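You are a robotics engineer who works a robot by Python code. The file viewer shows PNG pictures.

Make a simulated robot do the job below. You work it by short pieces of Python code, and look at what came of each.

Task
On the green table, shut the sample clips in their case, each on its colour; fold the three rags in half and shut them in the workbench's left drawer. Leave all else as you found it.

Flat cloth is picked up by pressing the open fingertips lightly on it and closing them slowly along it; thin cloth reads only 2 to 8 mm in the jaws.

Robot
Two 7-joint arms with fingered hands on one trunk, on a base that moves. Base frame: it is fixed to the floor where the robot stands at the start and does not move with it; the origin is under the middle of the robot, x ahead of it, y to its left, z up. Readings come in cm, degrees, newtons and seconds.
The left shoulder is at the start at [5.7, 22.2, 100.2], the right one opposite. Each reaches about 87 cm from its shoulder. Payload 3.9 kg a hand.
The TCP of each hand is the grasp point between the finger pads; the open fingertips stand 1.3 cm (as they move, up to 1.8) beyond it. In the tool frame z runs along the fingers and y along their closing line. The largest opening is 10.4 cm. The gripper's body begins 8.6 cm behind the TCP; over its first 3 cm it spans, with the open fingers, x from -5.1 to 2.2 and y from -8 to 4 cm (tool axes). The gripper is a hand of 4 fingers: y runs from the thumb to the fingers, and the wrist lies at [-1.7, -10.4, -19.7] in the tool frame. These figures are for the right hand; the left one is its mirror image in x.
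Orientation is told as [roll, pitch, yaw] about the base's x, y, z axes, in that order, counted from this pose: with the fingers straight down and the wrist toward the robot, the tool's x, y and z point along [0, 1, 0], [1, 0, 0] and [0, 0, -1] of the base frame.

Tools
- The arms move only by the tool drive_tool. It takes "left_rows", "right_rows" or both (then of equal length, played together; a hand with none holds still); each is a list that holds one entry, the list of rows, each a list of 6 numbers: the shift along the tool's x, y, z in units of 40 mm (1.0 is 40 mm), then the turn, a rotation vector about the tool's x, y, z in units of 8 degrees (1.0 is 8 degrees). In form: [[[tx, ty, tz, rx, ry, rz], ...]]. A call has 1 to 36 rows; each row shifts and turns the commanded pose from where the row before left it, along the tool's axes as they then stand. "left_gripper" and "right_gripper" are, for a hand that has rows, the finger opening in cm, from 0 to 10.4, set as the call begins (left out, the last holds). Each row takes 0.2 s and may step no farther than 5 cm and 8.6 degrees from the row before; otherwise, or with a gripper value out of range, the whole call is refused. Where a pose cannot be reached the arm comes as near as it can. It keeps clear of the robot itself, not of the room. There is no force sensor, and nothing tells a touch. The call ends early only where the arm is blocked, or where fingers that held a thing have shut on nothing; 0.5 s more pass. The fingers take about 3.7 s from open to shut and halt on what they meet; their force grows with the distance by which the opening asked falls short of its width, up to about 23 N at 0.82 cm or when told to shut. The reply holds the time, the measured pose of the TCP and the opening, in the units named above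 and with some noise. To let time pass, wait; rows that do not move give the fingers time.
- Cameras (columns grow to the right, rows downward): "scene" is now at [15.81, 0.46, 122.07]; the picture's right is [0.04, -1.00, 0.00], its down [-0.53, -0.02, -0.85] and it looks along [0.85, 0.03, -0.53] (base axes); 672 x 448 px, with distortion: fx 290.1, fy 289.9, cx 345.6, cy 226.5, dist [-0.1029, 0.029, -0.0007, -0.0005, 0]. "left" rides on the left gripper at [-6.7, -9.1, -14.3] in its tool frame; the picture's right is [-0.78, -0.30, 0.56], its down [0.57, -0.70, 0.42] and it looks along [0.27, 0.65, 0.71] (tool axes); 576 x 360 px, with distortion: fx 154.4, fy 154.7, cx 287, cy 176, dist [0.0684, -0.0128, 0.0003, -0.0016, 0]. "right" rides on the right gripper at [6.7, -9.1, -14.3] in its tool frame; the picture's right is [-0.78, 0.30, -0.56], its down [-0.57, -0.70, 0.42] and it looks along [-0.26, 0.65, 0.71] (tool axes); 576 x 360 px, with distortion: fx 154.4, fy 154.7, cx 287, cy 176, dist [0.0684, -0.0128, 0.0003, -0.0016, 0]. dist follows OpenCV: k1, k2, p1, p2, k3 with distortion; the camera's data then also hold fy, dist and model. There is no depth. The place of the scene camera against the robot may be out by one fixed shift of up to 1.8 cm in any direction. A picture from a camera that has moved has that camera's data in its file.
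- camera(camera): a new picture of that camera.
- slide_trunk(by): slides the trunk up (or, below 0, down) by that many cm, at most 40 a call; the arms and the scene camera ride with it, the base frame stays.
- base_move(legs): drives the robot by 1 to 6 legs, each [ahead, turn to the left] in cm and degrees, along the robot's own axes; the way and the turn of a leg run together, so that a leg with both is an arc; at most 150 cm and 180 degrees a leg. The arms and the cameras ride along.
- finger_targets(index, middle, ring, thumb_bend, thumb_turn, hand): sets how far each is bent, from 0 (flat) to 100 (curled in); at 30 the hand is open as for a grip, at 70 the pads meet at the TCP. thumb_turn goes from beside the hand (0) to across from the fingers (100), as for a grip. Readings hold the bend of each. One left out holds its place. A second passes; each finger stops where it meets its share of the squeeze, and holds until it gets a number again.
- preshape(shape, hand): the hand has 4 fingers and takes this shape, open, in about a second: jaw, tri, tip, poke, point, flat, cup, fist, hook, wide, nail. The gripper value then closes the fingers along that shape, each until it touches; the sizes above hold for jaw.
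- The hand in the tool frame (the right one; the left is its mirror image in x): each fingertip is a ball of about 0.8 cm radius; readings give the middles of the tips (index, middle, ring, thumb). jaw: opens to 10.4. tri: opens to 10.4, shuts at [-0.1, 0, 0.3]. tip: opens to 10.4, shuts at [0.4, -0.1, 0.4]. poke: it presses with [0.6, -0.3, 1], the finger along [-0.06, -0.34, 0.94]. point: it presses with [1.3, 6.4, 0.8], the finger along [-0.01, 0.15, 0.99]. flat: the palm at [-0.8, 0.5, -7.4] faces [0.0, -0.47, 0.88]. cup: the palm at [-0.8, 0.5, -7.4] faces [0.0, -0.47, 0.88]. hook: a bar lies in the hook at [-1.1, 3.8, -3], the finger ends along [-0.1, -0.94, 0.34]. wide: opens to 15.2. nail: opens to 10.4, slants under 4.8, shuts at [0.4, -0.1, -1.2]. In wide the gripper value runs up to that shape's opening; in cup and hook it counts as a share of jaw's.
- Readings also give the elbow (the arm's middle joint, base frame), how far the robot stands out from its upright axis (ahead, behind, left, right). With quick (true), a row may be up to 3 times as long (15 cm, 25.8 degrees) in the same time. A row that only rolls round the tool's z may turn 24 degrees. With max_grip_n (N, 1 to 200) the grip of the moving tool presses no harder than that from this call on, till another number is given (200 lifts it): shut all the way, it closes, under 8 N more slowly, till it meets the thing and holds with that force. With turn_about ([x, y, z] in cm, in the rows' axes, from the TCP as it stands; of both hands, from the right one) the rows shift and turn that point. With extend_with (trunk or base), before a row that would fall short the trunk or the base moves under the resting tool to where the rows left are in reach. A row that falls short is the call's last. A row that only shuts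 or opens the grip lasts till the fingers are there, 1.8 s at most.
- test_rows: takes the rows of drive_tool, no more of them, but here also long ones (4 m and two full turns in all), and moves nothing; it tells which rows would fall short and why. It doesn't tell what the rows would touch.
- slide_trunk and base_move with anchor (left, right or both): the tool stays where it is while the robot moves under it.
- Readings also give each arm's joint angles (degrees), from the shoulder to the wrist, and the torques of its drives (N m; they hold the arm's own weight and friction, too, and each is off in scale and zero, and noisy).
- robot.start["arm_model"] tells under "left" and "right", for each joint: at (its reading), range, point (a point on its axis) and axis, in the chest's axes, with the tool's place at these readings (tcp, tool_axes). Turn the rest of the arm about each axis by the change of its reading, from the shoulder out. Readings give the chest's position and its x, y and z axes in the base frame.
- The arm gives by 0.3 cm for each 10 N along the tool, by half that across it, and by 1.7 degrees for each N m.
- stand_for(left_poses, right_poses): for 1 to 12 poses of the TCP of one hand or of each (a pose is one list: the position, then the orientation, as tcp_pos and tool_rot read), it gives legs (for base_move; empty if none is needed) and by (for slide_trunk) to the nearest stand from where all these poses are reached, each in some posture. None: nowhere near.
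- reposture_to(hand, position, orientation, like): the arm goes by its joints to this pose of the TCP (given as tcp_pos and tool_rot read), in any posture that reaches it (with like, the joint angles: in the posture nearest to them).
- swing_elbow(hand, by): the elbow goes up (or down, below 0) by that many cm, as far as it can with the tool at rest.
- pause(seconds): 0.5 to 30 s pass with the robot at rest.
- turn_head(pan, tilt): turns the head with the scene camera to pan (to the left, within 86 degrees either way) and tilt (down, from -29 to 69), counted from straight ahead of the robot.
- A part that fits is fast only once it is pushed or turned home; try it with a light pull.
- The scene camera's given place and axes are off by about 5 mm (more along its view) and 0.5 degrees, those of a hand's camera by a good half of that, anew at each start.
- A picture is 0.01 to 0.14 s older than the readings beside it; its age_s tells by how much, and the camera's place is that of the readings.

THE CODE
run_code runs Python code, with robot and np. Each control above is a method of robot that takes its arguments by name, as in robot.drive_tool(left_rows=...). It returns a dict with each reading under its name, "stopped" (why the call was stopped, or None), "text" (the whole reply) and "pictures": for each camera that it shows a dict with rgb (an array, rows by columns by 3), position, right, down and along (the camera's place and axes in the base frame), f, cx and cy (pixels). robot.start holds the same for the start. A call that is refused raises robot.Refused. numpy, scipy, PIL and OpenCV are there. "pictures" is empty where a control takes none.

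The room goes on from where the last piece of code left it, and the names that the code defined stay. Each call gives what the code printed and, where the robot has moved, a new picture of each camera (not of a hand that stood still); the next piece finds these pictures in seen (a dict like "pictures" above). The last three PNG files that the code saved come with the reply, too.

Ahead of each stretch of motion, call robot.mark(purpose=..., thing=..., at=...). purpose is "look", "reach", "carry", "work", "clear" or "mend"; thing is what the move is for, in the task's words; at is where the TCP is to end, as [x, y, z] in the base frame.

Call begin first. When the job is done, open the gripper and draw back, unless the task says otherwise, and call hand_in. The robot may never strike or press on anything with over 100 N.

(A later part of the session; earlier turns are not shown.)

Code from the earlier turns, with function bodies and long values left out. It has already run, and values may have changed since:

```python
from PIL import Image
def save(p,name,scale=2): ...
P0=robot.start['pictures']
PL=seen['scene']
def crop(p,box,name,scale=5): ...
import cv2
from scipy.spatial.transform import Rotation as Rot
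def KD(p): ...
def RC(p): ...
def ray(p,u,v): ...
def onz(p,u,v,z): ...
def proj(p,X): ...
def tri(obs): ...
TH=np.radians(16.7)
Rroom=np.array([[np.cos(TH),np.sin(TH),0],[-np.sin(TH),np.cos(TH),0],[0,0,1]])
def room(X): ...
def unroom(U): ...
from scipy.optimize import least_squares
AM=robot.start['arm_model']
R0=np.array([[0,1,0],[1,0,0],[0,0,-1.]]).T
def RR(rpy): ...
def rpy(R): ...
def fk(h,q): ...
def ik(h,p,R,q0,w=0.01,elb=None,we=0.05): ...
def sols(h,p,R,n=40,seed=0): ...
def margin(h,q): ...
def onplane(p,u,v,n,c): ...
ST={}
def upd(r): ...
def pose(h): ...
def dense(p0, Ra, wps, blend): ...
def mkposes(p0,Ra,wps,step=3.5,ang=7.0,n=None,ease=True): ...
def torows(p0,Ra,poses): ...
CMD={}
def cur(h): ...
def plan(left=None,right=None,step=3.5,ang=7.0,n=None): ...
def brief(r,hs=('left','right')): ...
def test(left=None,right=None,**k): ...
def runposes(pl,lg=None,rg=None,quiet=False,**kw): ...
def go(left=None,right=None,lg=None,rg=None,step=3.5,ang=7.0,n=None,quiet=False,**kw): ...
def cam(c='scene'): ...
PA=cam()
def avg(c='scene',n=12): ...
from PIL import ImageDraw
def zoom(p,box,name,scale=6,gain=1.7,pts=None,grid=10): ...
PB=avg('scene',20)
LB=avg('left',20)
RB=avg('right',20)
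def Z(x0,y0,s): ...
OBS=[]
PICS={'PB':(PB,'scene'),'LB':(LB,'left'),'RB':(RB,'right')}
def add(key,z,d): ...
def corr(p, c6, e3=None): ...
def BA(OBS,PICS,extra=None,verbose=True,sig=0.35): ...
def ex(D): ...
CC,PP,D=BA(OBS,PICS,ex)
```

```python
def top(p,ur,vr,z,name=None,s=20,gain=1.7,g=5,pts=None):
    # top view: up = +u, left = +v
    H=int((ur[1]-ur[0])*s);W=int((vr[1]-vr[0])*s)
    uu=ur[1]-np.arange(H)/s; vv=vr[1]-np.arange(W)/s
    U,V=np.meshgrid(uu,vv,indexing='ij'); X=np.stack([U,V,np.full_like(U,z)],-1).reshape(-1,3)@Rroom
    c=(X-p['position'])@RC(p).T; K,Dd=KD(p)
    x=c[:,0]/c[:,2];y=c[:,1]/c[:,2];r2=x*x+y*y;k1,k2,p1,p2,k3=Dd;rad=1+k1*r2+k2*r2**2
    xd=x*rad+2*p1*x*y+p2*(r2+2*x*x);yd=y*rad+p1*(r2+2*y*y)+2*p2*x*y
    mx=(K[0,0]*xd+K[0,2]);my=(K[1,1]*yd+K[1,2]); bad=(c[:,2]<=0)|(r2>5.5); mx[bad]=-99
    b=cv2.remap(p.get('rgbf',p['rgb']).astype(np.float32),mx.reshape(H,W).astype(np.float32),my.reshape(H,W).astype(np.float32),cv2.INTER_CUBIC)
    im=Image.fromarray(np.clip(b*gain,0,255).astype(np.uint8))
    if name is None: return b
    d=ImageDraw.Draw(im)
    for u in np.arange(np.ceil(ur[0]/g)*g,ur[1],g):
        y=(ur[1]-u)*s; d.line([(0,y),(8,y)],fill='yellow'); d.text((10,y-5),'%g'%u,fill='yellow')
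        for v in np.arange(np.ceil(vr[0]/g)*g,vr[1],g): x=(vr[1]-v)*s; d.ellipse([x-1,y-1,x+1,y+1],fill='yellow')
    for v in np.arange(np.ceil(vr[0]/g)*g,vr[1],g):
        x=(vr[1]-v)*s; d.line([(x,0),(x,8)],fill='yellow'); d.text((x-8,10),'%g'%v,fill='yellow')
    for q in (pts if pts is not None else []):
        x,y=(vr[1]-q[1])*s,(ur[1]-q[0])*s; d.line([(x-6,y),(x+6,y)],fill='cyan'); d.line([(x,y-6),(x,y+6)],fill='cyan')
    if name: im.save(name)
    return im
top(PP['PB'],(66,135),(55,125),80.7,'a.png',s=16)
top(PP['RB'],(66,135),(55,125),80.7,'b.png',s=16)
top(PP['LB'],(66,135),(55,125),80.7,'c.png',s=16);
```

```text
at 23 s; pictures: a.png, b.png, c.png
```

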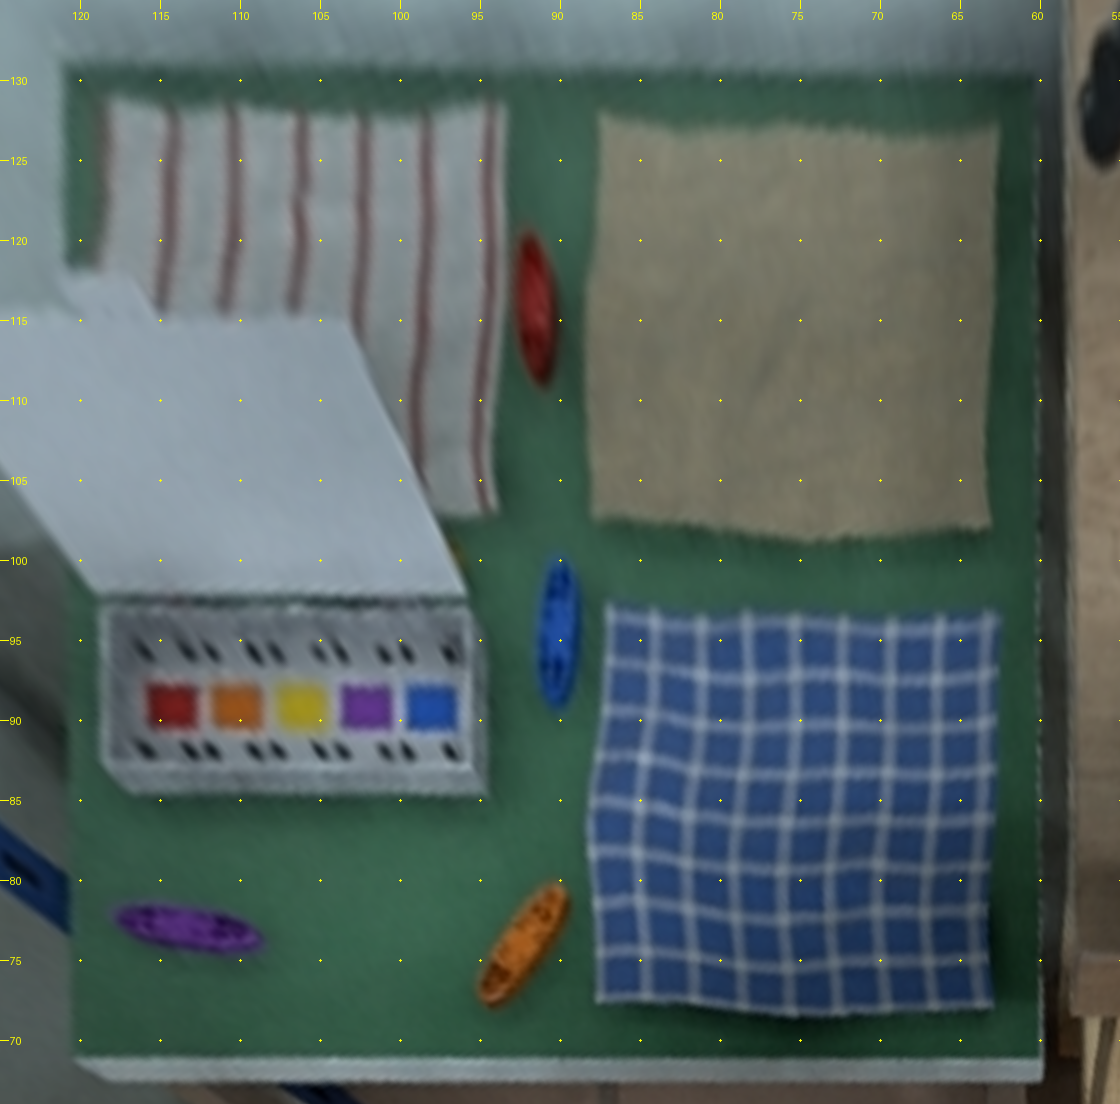

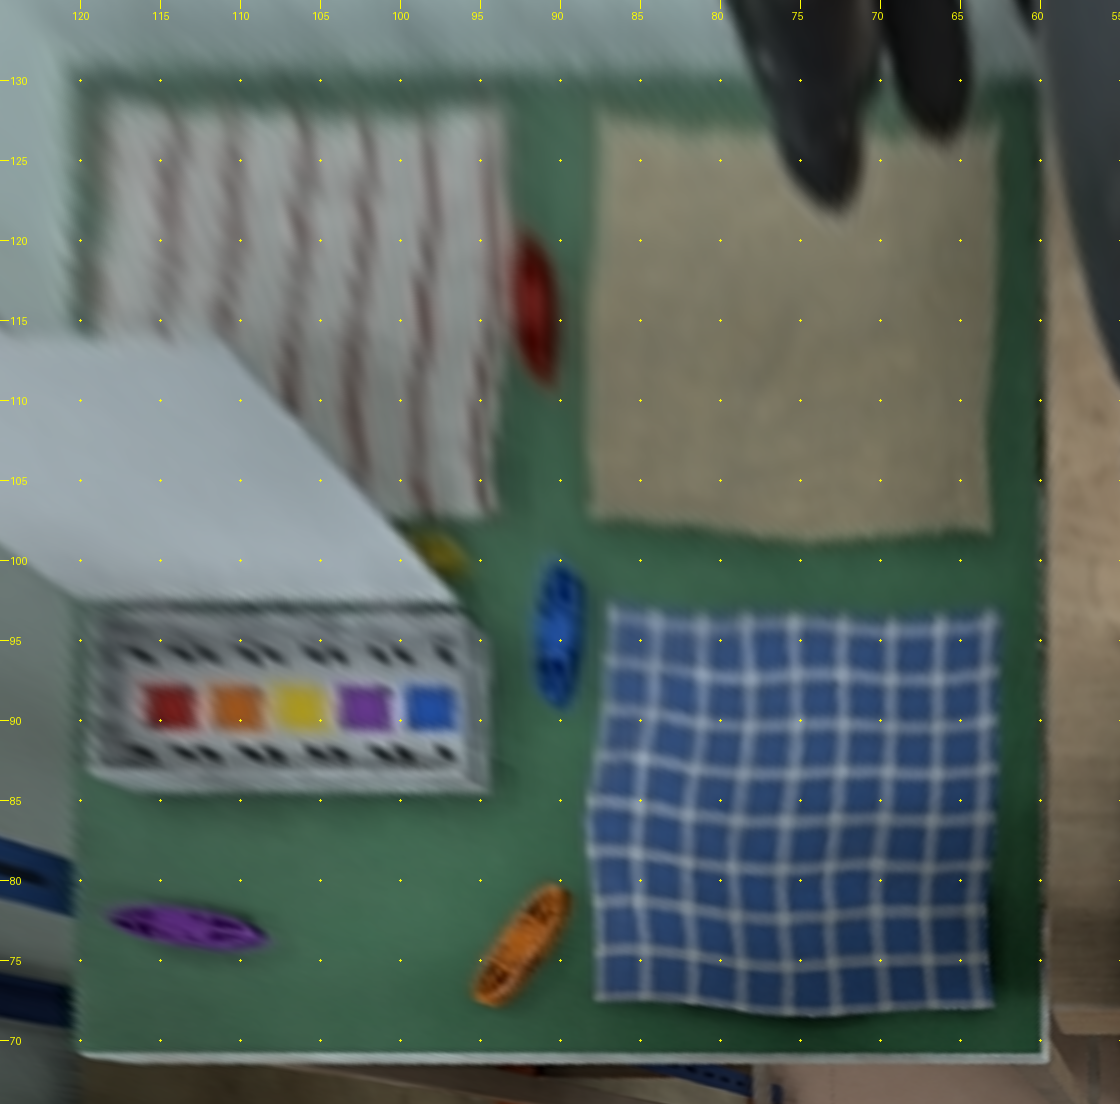

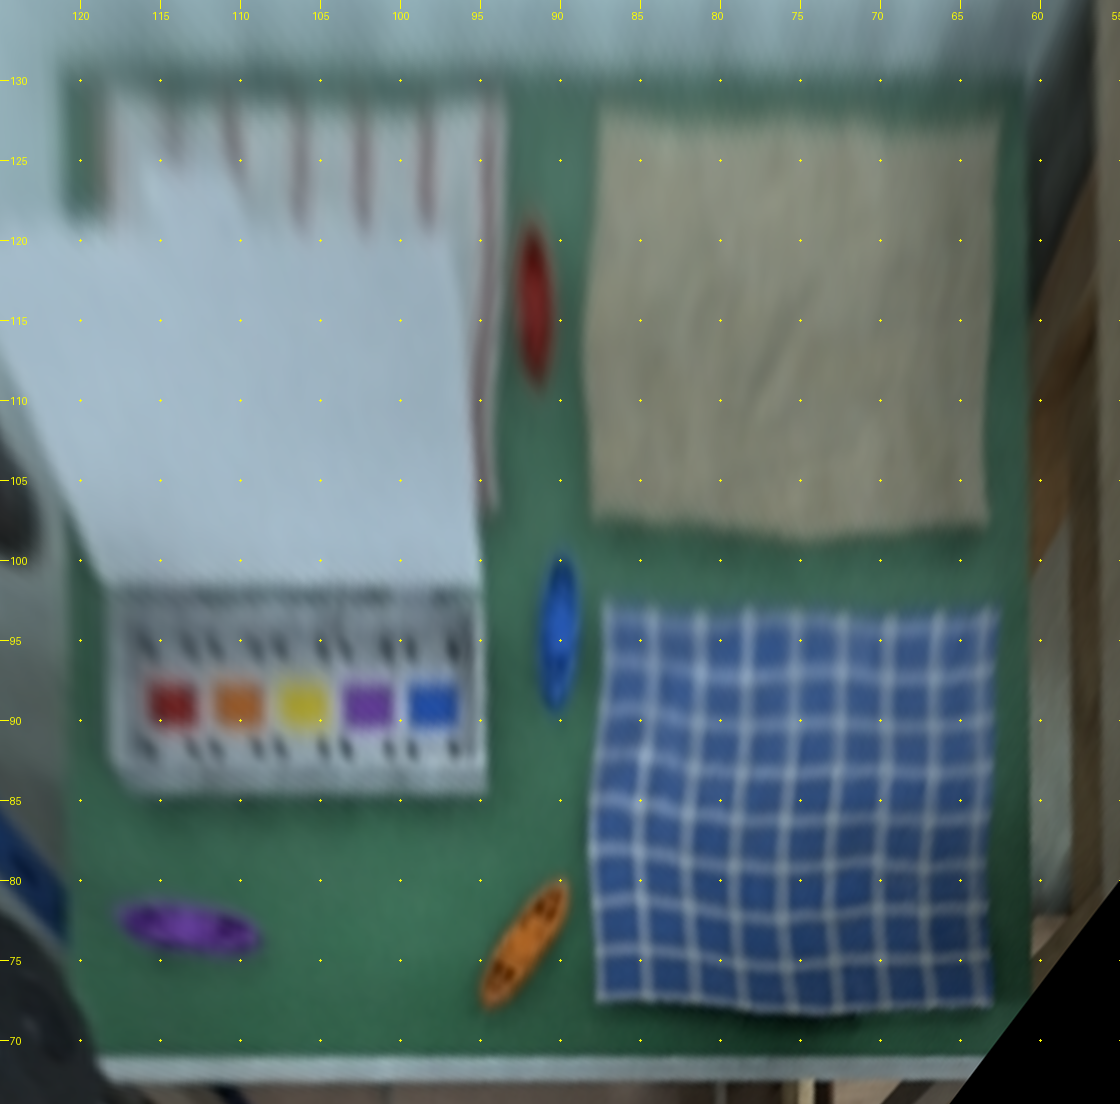

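```python
for z in (3,15,25):
    print(z,[onz(P0['left'],u/2,v/2,z)[:2].round(0).tolist() for u,v in ((1150,483),(1060,510),(1020,532),(1003,560),(1010,590),(1060,650),(1130,715))])
RZ=lambda a:Rot.from_euler('z',a,degrees=True).as_matrix()
def RM(yaw,tilt=0,pitch=0):
    # tool rotation in room frame; tilt>0: the hand leans toward its +x ; pitch>0: leans toward the wrist (fingers point ahead)
    return RZ(yaw)@R0@Rot.from_euler('y',-tilt,degrees=True).as_matrix()@Rot.from_euler('x',-pitch,degrees=True).as_matrix()
print(RM(0,20)[:,2],RM(0,0,20)[:,2])
def tochest(st,p,R):
    u,v,hd,z=st; Q=RZ(hd).T; return Q@(np.array(p,float)-[u,v,z]),Q@R
def fromchest(st,X):
    u,v,hd,z=st; return (RZ(hd)@np.array(X).T).T+[u,v,z]
qR=np.array(ST['right_joint angles'])
def best(h,st,p,R,q0):
    pc,Rc=tochest(st,p,R); rg=np.array(AM[h]['range']); mid=rg.mean(1); half=(rg[:,1]-rg[:,0])/2
    def f(q):
        t,Rq,pts=fk(h,q)
        return np.r_[t-pc,Rot.from_matrix(Rq@Rc.T).as_rotvec()*30,0.15*((q-mid)/half)**3]
    s=least_squares(f,np.clip(q0,rg[:,0]+1.5,rg[:,1]-1.5),bounds=(rg[:,0]+1,rg[:,1]-1),max_nfev=60)
    return s.x,np.linalg.norm(s.fun[:6]),fromchest(st,fk(h,s.x)[2][3])
T=[('O',(75.8,92.2,80),RM(60)),('B',(95,90,80),RM(88)),('R',(115.6,91.5,80),RM(95)),('P0',(77,113,80),RM(-8)),('P172',(77,113,80),RM(172)),('sR',(90.6,114,81),RM(90)),('sB',(90.6,98,81),RM(90))]
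for st in [(38,62,25,108),(38,62,25,115),(38,70,15,110),(38,62,40,110),(42,75,25,110)]:
    print(st)
    for n,p,R in T:
        q,e,el=best('right',st,p,R,np.array([80,60,-60,90,-110,70,-100.]))
        print('  ',n,q.round(0),'err %.1f'%e,'m %.0f'%margin('right',q),el.round(0))
```

```text
3 [[25.0, -8.0], [26.0, 4.0], [25.0, 11.0], [22.0, 16.0], [19.0, 19.0], [11.0, 20.0], [2.0, 19.0]]
15 [[25.0, -2.0], [26.0, 8.0], [25.0, 14.0], [23.0, 19.0], [20.0, 21.0], [13.0, 22.0], [6.0, 21.0]]
25 [[26.0, 2.0], [27.0, 12.0], [26.0, 17.0], [24.0, 21.0], [21.0, 23.0], [15.0, 24.0], [9.0, 23.0]]
[ 0.   -0.34 -0.94] [ 0.34  0.   -0.94]
(38, 62, 25, 108)
   O [  99.   35.  -98.  101. -117.   46. -111.] err 0.0 m 43 [ 83.  54. 116.]
   B [  94.   45. -105.   85.  -90.   23. -171.] err 8.1 m 1 [ 84.  49. 115.]
   R [  91.    9. -145.    7. -163.  -57.  -71.] err 7.6 m 1 [ 79.  63. 106.]
   P0 [  95.  -22.  -68.   21. -134.   83.  -84.] err 4.7 m 1 [ 65.  73. 107.]
   P172 [ 105.  -22. -139.   11. -163.  -79. -107.] err 9.4 m 1 [ 66.  73. 108.]
   sR [  93.    9.  -94.   47.  -90.   30. -171.] err 11.5 m 1 [ 78.  65. 109.]
   sB [  93.   33.  -98.   76.  -90.   29. -171.] err 7.5 m 1 [ 83.  54. 113.]
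(38, 62, 25, 115)
   O [  93.   29. -101.   97. -127.   44. -106.] err 0.0 m 37 [ 83.  56. 119.]
   B [  92.   38. -113.   79.  -90.   15. -171.] err 7.7 m 1 [ 84.  51. 119.]
   R [  85.    7. -145.    7. -163.  -51.  -75.] err 8.7 m 1 [ 79.  62. 110.]
   P0 [  85.  -22.  -66.   24. -144.   79.  -82.] err 6.0 m 1 [ 66.  72. 110.]
   P172 [ 101.  -22. -141.   15. -163.  -72. -111.] err 10.6 m 1 [ 66.  73. 113.]
   sR [  89.    5. -100.   43.  -90.   24. -171.] err 11.8 m 1 [ 77.  65. 113.]
   sB [  90.   28. -105.   71.  -90.   21. -171.] err 7.3 m 1 [ 83.  56. 117.]
(38, 70, 15, 110)
   O [  98.   35.  -99.  107. -122.   43. -113.] err 0.0 m 37 [ 81.  54. 117.]
   B [ 100.   39. -114.   88.  -90.   15. -171.] err 9.3 m 1 [ 81.  52. 118.]
   R [  91.    4. -144.    8. -163.  -58.  -77.] err 8.1 m 1 [ 77.  66. 107.]
   P0 [  96.  -22.  -79.   33. -125.   84.  -81.] err 2.6 m 1 [ 67.  76. 109.]
   P172 [ 112.  -22. -133.   24. -163.  -76. -114.] err 7.8 m 1 [ 66.  77. 113.]
   sR [  95.    6.  -97.   54.  -90.   27. -171.] err 11.1 m 1 [ 77.  67. 111.]
   sB [  97.   30. -104.   82.  -90.   23. -171.] err 8.2 m 1 [ 81.  56. 116.]
(38, 62, 40, 110)
   O [  89.   54.  -94.  114. -128.   53. -104.] err 0.0 m 30 [ 87.  56. 116.]
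   B [  93.   65. -113.   94.  -90.   18. -171.] err 6.2 m 1 [ 87.  51. 118.]
   R [  84.   25. -143.    8. -163.  -61.  -74.] err 3.4 m 1 [ 83.  66. 107.]
   P0 [  92.  -17.  -71.    9. -133.   84.  -85.] err 0.0 m 6 [ 64.  79. 108.]
   P172 [  96.  -11. -144.    7. -163.  -83. -106.] err 4.8 m 1 [ 69.  78. 108.]
   sR [  87.   28.  -95.   56.  -90.   31. -171.] err 8.2 m 1 [ 83.  67. 111.]
   sB [  89.   54. -102.   86.  -90.   26. -171.] err 5.1 m 1 [ 87.  56. 115.]
(42, 75, 25, 110)
   O [  88.   54.  -94.  130. -134.   55. -103.] err 0.0 m 14 [ 88.  56. 115.]
   B [ 106.   58. -128.  105.  -90.    8. -171.] err 6.3 m 1 [ 86.  55. 122.]
   R [  86.   17. -143.    8. -163.  -68.  -79.] err 0.5 m 1 [ 85.  72. 107.]
   P0 [ 107.   -5. -101.   58.  -99.   83.  -61.] err 0.0 m 18 [ 75.  83. 115.]
   P172 [ 110.  -15. -136.   30. -163.  -79. -111.] err 0.0 m 1 [ 72.  85. 113.]
   sR [  91.   27.  -97.   72.  -90.   30. -171.] err 6.0 m 1 [ 86.  70. 113.]
   sB [  97.   51. -110.   99.  -90.   20. -171.] err 4.7 m 1 [ 88.  58. 119.]
at 23 s; pictures: none, as the robot has not moved
```

```python
SEEDS=[np.array(x,float) for x in ([80,60,-60,90,-110,70,-100],[80,40,-80,80,80,-30,0],[50,20,-40,80,30,-60,30],[50,20,-40,80,-140,60,-140])]
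T=[('O',(75.8,92.2,80),RM(60,10)),('B',(95,90,80),RM(88,10)),('R',(115.6,91.5,80),RM(95,10)),('P0',(77,113,80),RM(-8)),('P172',(77,113,80),RM(172,10)),('sR',(90.6,114,81),RM(90,10)),('sB',(90.6,98,81),RM(90,10))]
for st in [(41,80,20,110),(41,80,35,110),(41,80,20,102)]:
    print(st)
    for n,p,R in T:
        for s in SEEDS[1:]:
            q,e,el=best('right',st,p,R,s)
            if e<3: print('  ',n,q.round(0),'err %.1f'%e,'m %.0f'%margin('right',q),el.round(0))
```

```text
(41, 80, 20, 110)
   O [ 14.  33. -61. 140.   1. -89.  31.] err 0.0 m 4 [68. 52. 86.]
   O [ -8.   8. -52. 136. -15. -90.   2.] err 0.0 m 8 [54. 59. 81.]
   O [  97.   50. -101.  134. -137.   60. -101.] err 0.0 m 10 [ 85.  60. 119.]
   B [ 47.  64. -61. 119.  64. -47.  -5.] err 0.0 m 25 [ 80.  47. 103.]
   B [ 37.  56. -48. 119.  61. -56. -10.] err 0.0 m 25 [78. 48. 98.]
   B [ 124.   40. -145.  101. -138.  -11. -113.] err 0.0 m 2 [ 81.  66. 129.]
   R [ 67.  36. -56.  53.  98. -58. -60.] err 0.0 m 51 [ 85.  62. 104.]
   R [ 62.  32. -43.  52.  85. -64. -60.] err 0.0 m 50 [ 84.  63. 102.]
   R [  97.   23. -144.   32. -161.  -51.  -92.] err 0.0 m 3 [ 84.  72. 114.]
   P0 [ 104.    2. -101.   91.   73.  -86.  142.] err 0.0 m 25 [ 78.  83. 115.]
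   P0 [  43.  -16.  -64.   78.   -5. -114.   99.] err 0.0 m 1 [68. 79. 90.]
   P0 [ 109.   -2. -102.   69.  -99.   81.  -58.] err 0.0 m 21 [ 76.  85. 117.]
   P172 [ 76.  12. -70.  74. 111. -74. -86.] err 0.0 m 35 [ 82.  75. 105.]
   P172 [ 74.  12. -68.  75. 107. -76. -85.] err 0.0 m 35 [ 82.  75. 103.]
   P172 [ 121.   -5. -132.   57. -157.  -62. -128.] err 0.0 m 7 [ 73.  86. 120.]
   sR [ 76.  26. -81.  89.  62. -44.  14.] err 0.0 m 49 [ 85.  69. 106.]
   sR [ 64.  21. -67.  87.  54. -55.   5.] err 0.0 m 44 [ 83.  69. 100.]
   sB [ 55.  52. -68. 118.  56. -50.   7.] err 0.0 m 26 [ 83.  53. 102.]
   sB [ 46.  46. -57. 117.  53. -59.   1.] err 0.0 m 27 [81. 53. 98.]
   sB [ 111.   46. -126.  102.  -90.    9. -171.] err 2.5 m 1 [ 84.  63. 124.]
(41, 80, 35, 110)
   O [-33.  -9. -45. 143. -30. -82. -16.] err 0.0 m 1 [45. 65. 85.]
   O [-33.  -9. -45. 143. -30. -82. -16.] err 0.0 m 1 [45. 65. 85.]
   O [ 136.   30. -134.  143. -144.   48.  -46.] err 0.2 m 1 [ 77.  81. 133.]
   B [ 24.  86. -45. 131.  62. -38.   2.] err 0.0 m 13 [ 82.  47. 108.]
   B [  6.  66. -21. 129.  59. -57. -10.] err 0.0 m 15 [79. 47. 98.]
   B [ 117.   77. -146.  114. -102.    4. -171.] err 2.8 m 1 [ 86.  58. 125.]
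   R [ 52.  65. -54.  76. 103. -51. -52.] err 0.0 m 61 [ 88.  59. 106.]
   R [ 41.  56. -31.  76.  86. -63. -51.] err 0.0 m 52 [ 87.  60. 100.]
   R [ 103.   51. -146.   60. -163.  -40.  -99.] err 0.0 m 1 [ 89.  71. 120.]
   P0 [ 102.   19. -106.  106.   74.  -88.  152.] err 0.0 m 20 [ 82.  86. 117.]
   P0 [  23.  -17.  -46.   87.  -34. -114.   84.] err 0.0 m 1 [63. 82. 86.]
   P0 [ 109.   15. -108.   84.  -97.   81.  -47.] err 0.0 m 34 [ 80.  88. 119.]
   P172 [ 70.  37. -70.  95. 110. -67. -78.] err 0.0 m 48 [ 88.  75. 105.]
   P172 [ 64.  34. -63.  95. 104. -72. -76.] err 0.0 m 43 [ 87.  75. 102.]
   P172 [ 122.   14. -138.   77. -154.  -53. -132.] err 0.0 m 9 [ 77.  88. 125.]
   sR [ 60.  46. -69. 105.  51. -52.  18.] err 0.0 m 39 [ 89.  68. 103.]
   sR [ 48.  38. -55. 103.  46. -61.   9.] err 0.0 m 41 [86. 69. 97.]
   sR [  98.   47. -110.   87.  -90.   23. -171.] err 1.2 m 1 [ 88.  74. 118.]
   sB [ 38.  74. -56. 130.  52. -47.  13.] err 0.0 m 14 [ 85.  53. 105.]
   sB [ 21.  58. -36. 129.  49. -62.   2.] err 0.0 m 15 [82. 53. 96.]
   sB [ 118.   64. -142.  111.  -90.    4. -171.] err 0.8 m 1 [ 86.  65. 126.]
(41, 80, 20, 102)
   O [  -0.   -4.  -51.  140.  -17. -106.   -4.] err 0.0 m 4 [55. 66. 73.]
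   O [  -0.   -4.  -51.  140.  -17. -106.   -4.] err 0.0 m 4 [55. 66. 73.]
   O [ 106.   59.  -94.  137. -120.   59. -110.] err 0.0 m 7 [ 83.  57. 115.]
   B [ 59.  70. -61. 124.  76. -50.  -3.] err 0.0 m 20 [ 81.  46. 101.]
   B [ 47.  63. -47. 123.  71. -59.  -6.] err 0.0 m 21 [80. 47. 96.]
   R [ 72.  41. -55.  59.  99. -64. -54.] err 0.0 m 51 [ 86.  61. 100.]
   R [ 68.  38. -46.  59.  91. -68. -54.] err 0.0 m 47 [85. 62. 98.]
   R [ 107.   27. -146.   40. -161.  -53.  -89.] err 0.0 m 1 [ 84.  71. 111.]
   P0 [118.   7. -99.  96.  86. -84. 140.] err 0.0 m 30 [ 76.  82. 115.]
   P0 [118.   7. -99.  96.  86. -84. 140.] err 0.0 m 30 [ 76.  82. 115.]
   P0 [ 120.    4. -100.   73.  -90.   82.  -61.] err 0.0 m 27 [ 75.  83. 115.]
   P172 [ 81.  15. -64.  79. 113. -79. -80.] err 0.0 m 36 [ 83.  75. 100.]
   P172 [ 81.  15. -64.  79. 113. -79. -80.] err 0.0 m 36 [83. 75. 99.]
   P172 [ 130.    0. -130.   61. -155.  -67. -125.] err 0.0 m 9 [ 72.  84. 117.]
   sR [ 81.  29. -75.  93.  68. -52.  12.] err 0.0 m 51 [ 85.  68. 101.]
   sR [ 71.  24. -63.  92.  61. -61.   7.] err 0.0 m 47 [84. 69. 96.]
   sB [ 64.  57. -64. 122.  67. -56.   8.] err 0.0 m 22 [84. 53. 99.]
   sB [ 49.  45. -47. 121.  60. -70.   1.] err 0.0 m 23 [82. 54. 91.]
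at 23 s; pictures: none, as the robot has not moved
```

```python
for q in ([-35,15,-10,100,0,-30,0],[-30,15,-15,105,20,-45,0],[-35,18,-10,110,30,-50,0],[-30,15,0,110,40,-40,20],[-25,15,-10,100,60,-30,0]):
    t,R,pts=fk('left',q); print(q,'tcp',t.round(0),rpy(R).round(0),'elb',pts[3].round(0),'wr',pts[5].round(0),'cam',(t+R@[-6.7,-9.1,-14.3]).round(0),(R@[.27,.65,.71]).round(2))
for n,(u,v) in dict(jawL=(990,528),jawR=(1183,590),backL=(1010,502),backR=(1092,520),frontL=(980,580)).items(): print(n,room(onz(PP['PB'],u/2,v/2,100.5)))
for n,(u,v) in dict(lampL=(1070,168),lampR=(1250,165),near=(1170,160),far=(1170,192)).items(): print(n,room(onz(PP['PB'],u/2,v/2,121)))
X,e=tri([(PP['PB'],1071/2,168/2),(PP['RB'],400,152)]); print(room(X),e)
X,e=tri([(PP['PB'],1217/2,10/2),(PA,853/2,93/2),(PL,1165/2,75/2)]); print('lamp top',room(X),e)
X,e=tri([(PP['PB'],940/2,661/2),(PP['RB'],133,343)]); print('vise handle',room(X),e)
X,e=tri([(PP['PB'],416/2,364/2),(PP['LB'],120,84),(PA,463/2,291/2)]); print('shelf corner',room(X),e)
for n,(u,v) in dict(a=(0,655),b=(200,490),c=(415,357)).items(): print(n,room(onz(PP['PB'],u/2,v/2,94)))
for n,(u,v) in dict(flap=(252,575),flap2=(303,632),bot=(328,662)).items(): print(n,[room(onz(PP['PB'],u/2,v/2,z)).round(0) for z in (52,65,75)])
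```

```text
[-35, 15, -10, 100, 0, -30, 0] tcp [ 31.  34. -61.] [10.  3. -6.] elb [ -8.  28. -24.] wr [ 22.  34. -41.] cam [ 22.  26. -48.] [ 0.65  0.31 -0.69]
[-30, 15, -15, 105, 20, -45, 0] tcp [ 32.  23. -60.] [-12.   9.  -8.] elb [ -6.  28. -26.] wr [ 26.  29. -40.] cam [ 25.  20. -43.] [ 0.53  0.05 -0.85]
[-35, 18, -10, 110, 30, -50, 0] tcp [ 28.  25. -59.] [-17.  14.  -4.] elb [ -8.  30. -24.] wr [ 23.  33. -38.] cam [ 23.  24. -41.] [ 0.45  0.01 -0.89]
[-30, 15, 0, 110, 40, -40, 20] tcp [ 40.  29. -52.] [-36.   5.  23.] elb [ -6.  29. -25.] wr [ 26.  37. -36.] cam [ 32.  29. -36.] [ 0.61  0.04 -0.79]
[-25, 15, -10, 100, 60, -30, 0] tcp [ 41.  18. -56.] [-46.   1.  12.] elb [ -3.  29. -26.] wr [ 27.  31. -43.] cam [ 31.  22. -41.] [ 0.69 -0.18 -0.7 ]
jawL [ 70.14  52.2  100.5 ]
jawR [ 69.64  38.26 100.5 ]
backL [ 73.81  50.83 100.5 ]
backR [ 74.45  44.38 100.5 ]
frontL [ 64.6   52.52 100.5 ]
lampL [ 95.67  52.86 121.  ]
lampR [106.76  36.37 121.  ]
near [104.63  43.45 121.  ]
far [ 92.44  45.43 121.  ]
[102.02  51.79 119.71] [0.18, 0.18]
lamp top [102.65  45.61 132.96] [0.53, 0.41, 0.6]
vise handle [62.51 52.6  92.19] [0.13, 0.13]
shelf corner [ 50.49  85.62 115.3 ] [2.46, 9.11, 9.73]
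a [ 29.45 120.97  94.  ]
b [ 48.51 124.78  94.  ]
c [ 77.44 122.14  94.  ]
flap [array([ 54., 159.,  52.]), array([ 51., 144.,  65.]), array([ 49., 132.,  75.])]
flap2 [array([ 51., 140.,  52.]), array([ 48., 128.,  65.]), array([ 46., 118.,  75.])]
bot [array([ 49., 132.,  52.]), array([ 47., 121.,  65.]), array([ 45., 112.,  75.])]
at 23 s; pictures: none, as the robot has not moved
```

```python
def stand():
    c=room(ST['chest position']); ax=np.array(ST['chest axes'][0]); return (c[0],c[1],np.degrees(np.arctan2(ax[1],ax[0])-TH),c[2])
def B(p,R): return Rroom.T@np.array(p,float), (None if R is None else Rroom.T@R)
def rpose(h):
    p,R=pose(h); return Rroom@p,Rroom@R
print(stand())
pc=np.array([29,16,-50.]); Rc=RR([-20,5,-10])
q,e=ik('left',pc,Rc,[-35,18,-15,115,25,-50,0]); print(q.round(0),e,fk('left',q)[2].round(0))
qL=np.array(ST['left_joint angles'])
for s in np.linspace(0,1,9):
    t,R,pts=fk('left',qL+(q-qL)*s); print(round(s,2),fromchest(stand(),t).round(0),'elb',fromchest(stand(),pts[3]).round(0),'wr',fromchest(stand(),pts[5]).round(0))
qpark=q
```

```text
(np.float64(20.86313559661718), np.float64(54.68106960436276), np.float64(24.537667276429843), np.float64(114.73))
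[-43.  15. -19. 128.  21. -50.   2.] 0.00047468543492883977 [[  7.  15.   0.]
 [  6.  22.   1.]
 [ -0.  24.  -6.]
 [-12.  27. -22.]
 [ -2.  25. -26.]
 [ 22.  26. -31.]
 [ 24.  24. -36.]]
0.0 [ 54. 100. 108.] elb [  5. 104. 118.] wr [ 39.  97. 124.]
0.12 [ 52. 104. 103.] elb [  3. 103. 113.] wr [ 37. 102. 119.]
0.25 [ 49. 106.  96.] elb [  1. 101. 109.] wr [ 35. 104. 113.]
0.38 [ 46. 107.  89.] elb [ -1.  98. 105.] wr [ 33. 105. 107.]
0.5 [ 43. 105.  82.] elb [ -2.  94. 101.] wr [ 31. 104. 101.]
0.62 [ 41. 101.  75.] elb [-3. 90. 98.] wr [ 30. 102.  95.]
0.75 [40. 95. 70.] elb [-3. 85. 95.] wr [29. 98. 90.]
0.88 [39. 89. 67.] elb [-2. 80. 94.] wr [29. 93. 86.]
1.0 [41. 81. 65.] elb [-1. 74. 93.] wr [30. 87. 83.]
at 23 s; pictures: none, as the robot has not moved
```

```python
robot.mark(purpose="reach", thing="sample clips", at=list(map(float,unroom([88,73,110]))))
st=stand(); p,R=B(fromchest(st,pc),RZ(st[2])@Rc)
r=upd(robot.reposture_to(hand='left',position=p.tolist(),orientation=rpy(R).tolist(),like=qpark.tolist())); CMD.clear(); brief(r)
```

```text
t 26.4 stopped: None
  left [15.51, 89.5, 64.71] [-20.1, 4.9, 31.3] grip 10.37 q [-43.1, 14.8, -19.1, 127.7, 21.6, -50.2, 1.6] elb [-22.5, 70.59, 92.6]
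  right [54.91, 73.45, 108.17] [-0.1, -15.2, 51.3] grip 10.37 q [74.0, 115.7, -58.6, 132.8, -94.5, 44.8, -139.8] elb [42.3, 26.6, 126.51]
  base [4.86, 58.01, 41.2] chest [4.27, 58.37, 114.68] out [55.0, 24.0, 32.0, 57.0]
at 26 s; pictures: scene, left
```

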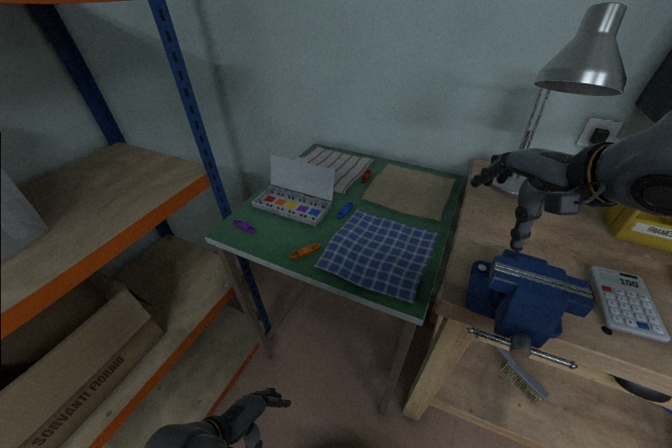

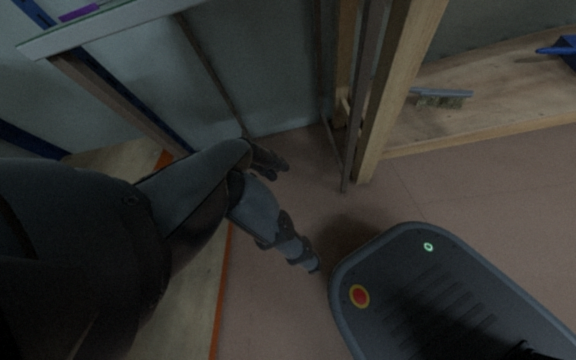

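```python
print(ST['t'], stand())
Lp=seen['left'] if 'left' in seen else cam('left')
st=stand()
for z in (10,20,28):
    print(z,[tochest(st,room(onz(Lp,u,v,z)),np.eye(3))[0][:2].round(0).tolist() for u,v in ((345,350),(328,300),(333,268),(360,245),(400,223),(420,221),(450,234),(520,282))])
```

```text
26.4 (np.float64(20.86313559661718), np.float64(54.68106960436276), np.float64(24.52958216436832), np.float64(114.68))
10 [[6.0, 23.0], [18.0, 20.0], [24.0, 13.0], [25.0, -1.0], [24.0, -19.0], [21.0, -25.0], [13.0, -28.0], [-3.0, -31.0]]
20 [[9.0, 22.0], [18.0, 20.0], [24.0, 13.0], [25.0, 2.0], [23.0, -14.0], [21.0, -19.0], [15.0, -22.0], [0.0, -24.0]]
28 [[10.0, 21.0], [18.0, 19.0], [23.0, 14.0], [24.0, 4.0], [23.0, -10.0], [21.0, -15.0], [15.0, -17.0], [3.0, -19.0]]
at 26 s; pictures: none, as the robot has not moved
```

```python
st=stand(); print(ST['t'],st)
def legs_to(u,v,hd,back=False):
    st=stand(); d=np.array([u-st[0],v-st[1]]); a=np.degrees(np.arctan2(d[1],d[0])); L=float(np.linalg.norm(d))
    if back: a+=180; L=-L
    w=lambda x:float((x+180)%360-180)
    return [[0,w(a-st[2])],[L,0],[0,w(hd-a)]]
lg=legs_to(37,77,20); print(lg)
robot.mark(purpose="reach", thing="sample clips", at=list(map(float,unroom([89,73,108]))))
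r=upd(robot.base_move(legs=lg)); CMD.clear(); brief(r); print(stand())
upd(robot.turn_head(pan=0,tilt=52))
PC=avg('scene',16); RCm=avg('right',16)
zoom(PC,(170,90,500,330),'a.png',4)
```

```text
26.4 (np.float64(20.86313559661718), np.float64(54.68106960436276), np.float64(24.52958216436832), np.float64(114.68))
[[0, 29.603020387441973], [27.541478659985984, 0], [0, -34.132602551810294]]
t 31.7 stopped: None
  left [27.23, 114.72, 64.73] [-20.1, 5.0, 26.7] grip 10.37 q [-42.9, 14.8, -19.1, 127.6, 21.5, -50.4, 1.8] elb [-12.2, 99.0, 92.49]
  right [65.11, 95.5, 108.18] [-0.1, -15.3, 46.7] grip 10.37 q [73.9, 115.7, -58.5, 132.8, -94.5, 44.8, -139.8] elb [48.89, 49.9, 126.6]
  base [13.5, 84.49, 36.4] chest [13.45, 84.55, 114.68] out [55.0, 24.0, 32.0, 57.0]
(np.float64(37.179044508962626), np.float64(77.11889294719275), np.float64(19.912068378373313), np.float64(114.68))
at 33 s; pictures: scene, right, left, a.png
```

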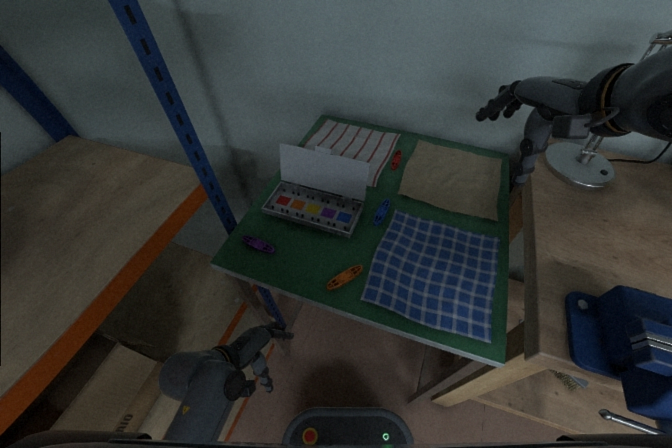

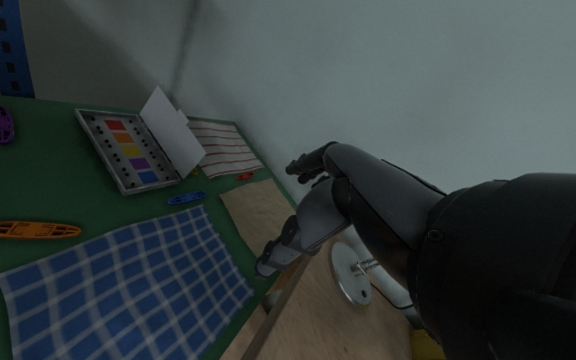

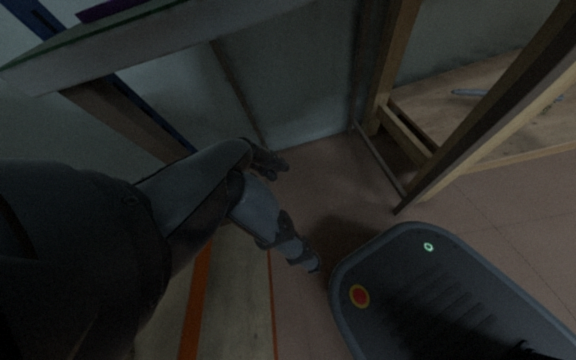

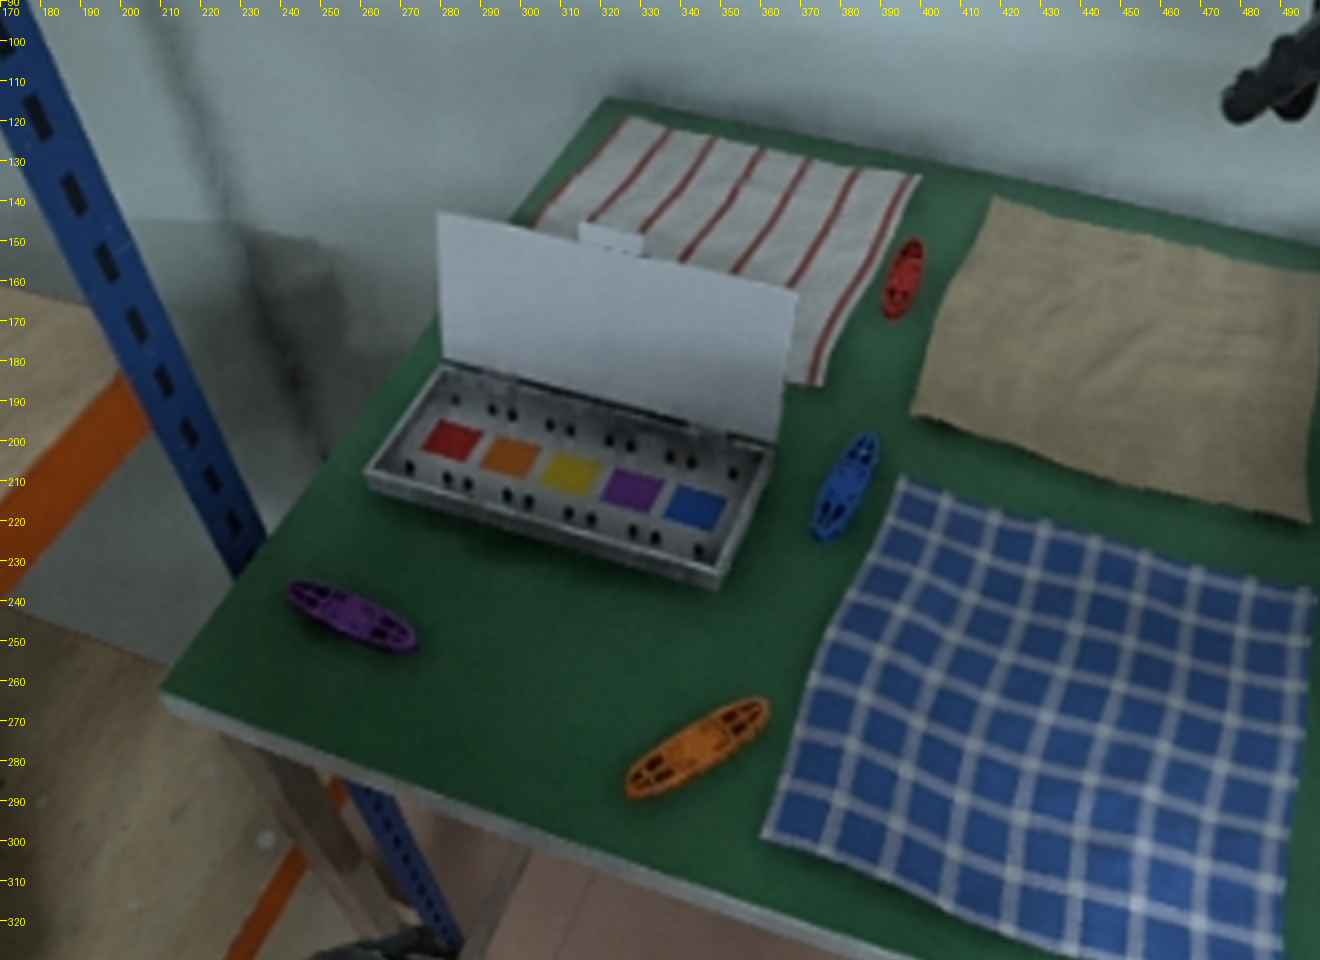

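```python
robot.mark(purpose="reach", thing="sample clips", at=list(map(float,unroom([78,90,95]))))
r=upd(robot.preshape(shape='nail',hand='right'))
print(ST['right_fingertips'],ST['right_bend'],ST['right_grip_width'])
st=stand()
qR=np.array(ST['right_joint angles'])
for n,p,R in [('O',(75.8,92.2,80),RM(60,0)),('Oh',(77,91,95),RM(65,0)),('B',(95,90,80),RM(88,10)),('Bh',(92,88,98),RM(88,10)),('R',(115.6,91.5,80),RM(95,10)),('P172',(77,113,80),RM(172,10)),('P0',(77,113,80),RM(-8,0)),('sR',(90.6,114,81),RM(90,10)),('sB',(90.6,98,81),RM(90,10))]:
    for s in SEEDS[:3]:
        q,e,el=best('right',st,p,R,s)
        if e<2: print('  ',n,q.round(0),'err %.1f'%e,'m %.0f'%margin('right',q),el.round(0))
RCn=avg('right',10)
zoom(RCn,(220,120,380,300),'a.png',6,gain=2.2)
Pn=avg('scene',10); zoom(Pn,(460,50,672,210),'b.png',6,gain=2.2)
```

```text
[[1.13, 5.83, 0.3], [-1.15, -0.27, -4.5], [-3.02, -0.7, -4.81], [0.04, -6.06, 0.1]] [32.0, 92.0, 92.0, 30.0, 98.0] 9.83
   O [  79.   53.  -93.  120. -137.   46. -116.] err 0.0 m 24 [ 81.  53. 116.]
   O [ 38.  50. -74. 131.  19. -63.  54.] err 0.0 m 13 [ 75.  47. 100.]
   O [ 12.  30. -53. 129.  12. -76.  27.] err 0.0 m 15 [63. 50. 90.]
   Oh [  95.   69.  -89.  125. -103.   45. -140.] err 0.0 m 19 [ 79.  48. 125.]
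   Oh [ 41.  50. -48. 143.  46. -81.  41.] err 0.0 m 1 [ 76.  48. 102.]
   Oh [ 36.  44. -44. 142.  43. -86.  37.] err 0.0 m 2 [75. 49. 99.]
   B [ 114.   32. -143.   86. -140.  -14. -110.] err 0.0 m 4 [ 79.  67. 128.]
   B [ 51.  54. -67. 105.  65. -42. -10.] err 0.0 m 39 [ 78.  48. 106.]
   B [ 43.  49. -56. 104.  61. -50. -14.] err 0.0 m 40 [ 76.  49. 102.]
   Bh [ 63.  69. -56. 122.  82. -56.  -4.] err 0.0 m 22 [ 78.  45. 115.]
   Bh [ 57.  65. -48. 122.  79. -61.  -5.] err 0.0 m 22 [ 78.  45. 112.]
   P172 [ 101.  -17. -139.   23. -163.  -75. -124.] err 0.0 m 1 [ 68.  84. 114.]
   P172 [  76.   -3.  -66.   45.  107.  -79. -101.] err 0.0 m 20 [ 74.  78. 108.]
   P172 [  76.   -3.  -66.   45.  107.  -79. -101.] err 0.0 m 20 [ 74.  78. 108.]
   P0 [  98.   -8. -100.   52. -108.   80.  -66.] err 0.0 m 15 [ 71.  83. 115.]
   P0 [ 88.  -5. -99.  74.  59. -88. 131.] err 0.0 m 18 [ 73.  80. 111.]
   P0 [ 79.  -5. -92.  72.  48. -94. 127.] err 0.0 m 18 [ 73.  79. 108.]
   sR [ 69.  13. -74.  68.  62. -44.  -3.] err 0.0 m 36 [ 78.  70. 106.]
   sR [ 68.  13. -72.  68.  61. -45.  -3.] err 0.0 m 36 [ 78.  70. 105.]
   sB [ 55.  43. -69. 103.  57. -47.  -1.] err 0.0 m 41 [ 79.  54. 104.]
   sB [ 45.  37. -57. 102.  52. -56.  -8.] err 0.0 m 42 [ 77.  55. 100.]
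at 34 s; pictures: scene, right, a.png, b.png
```

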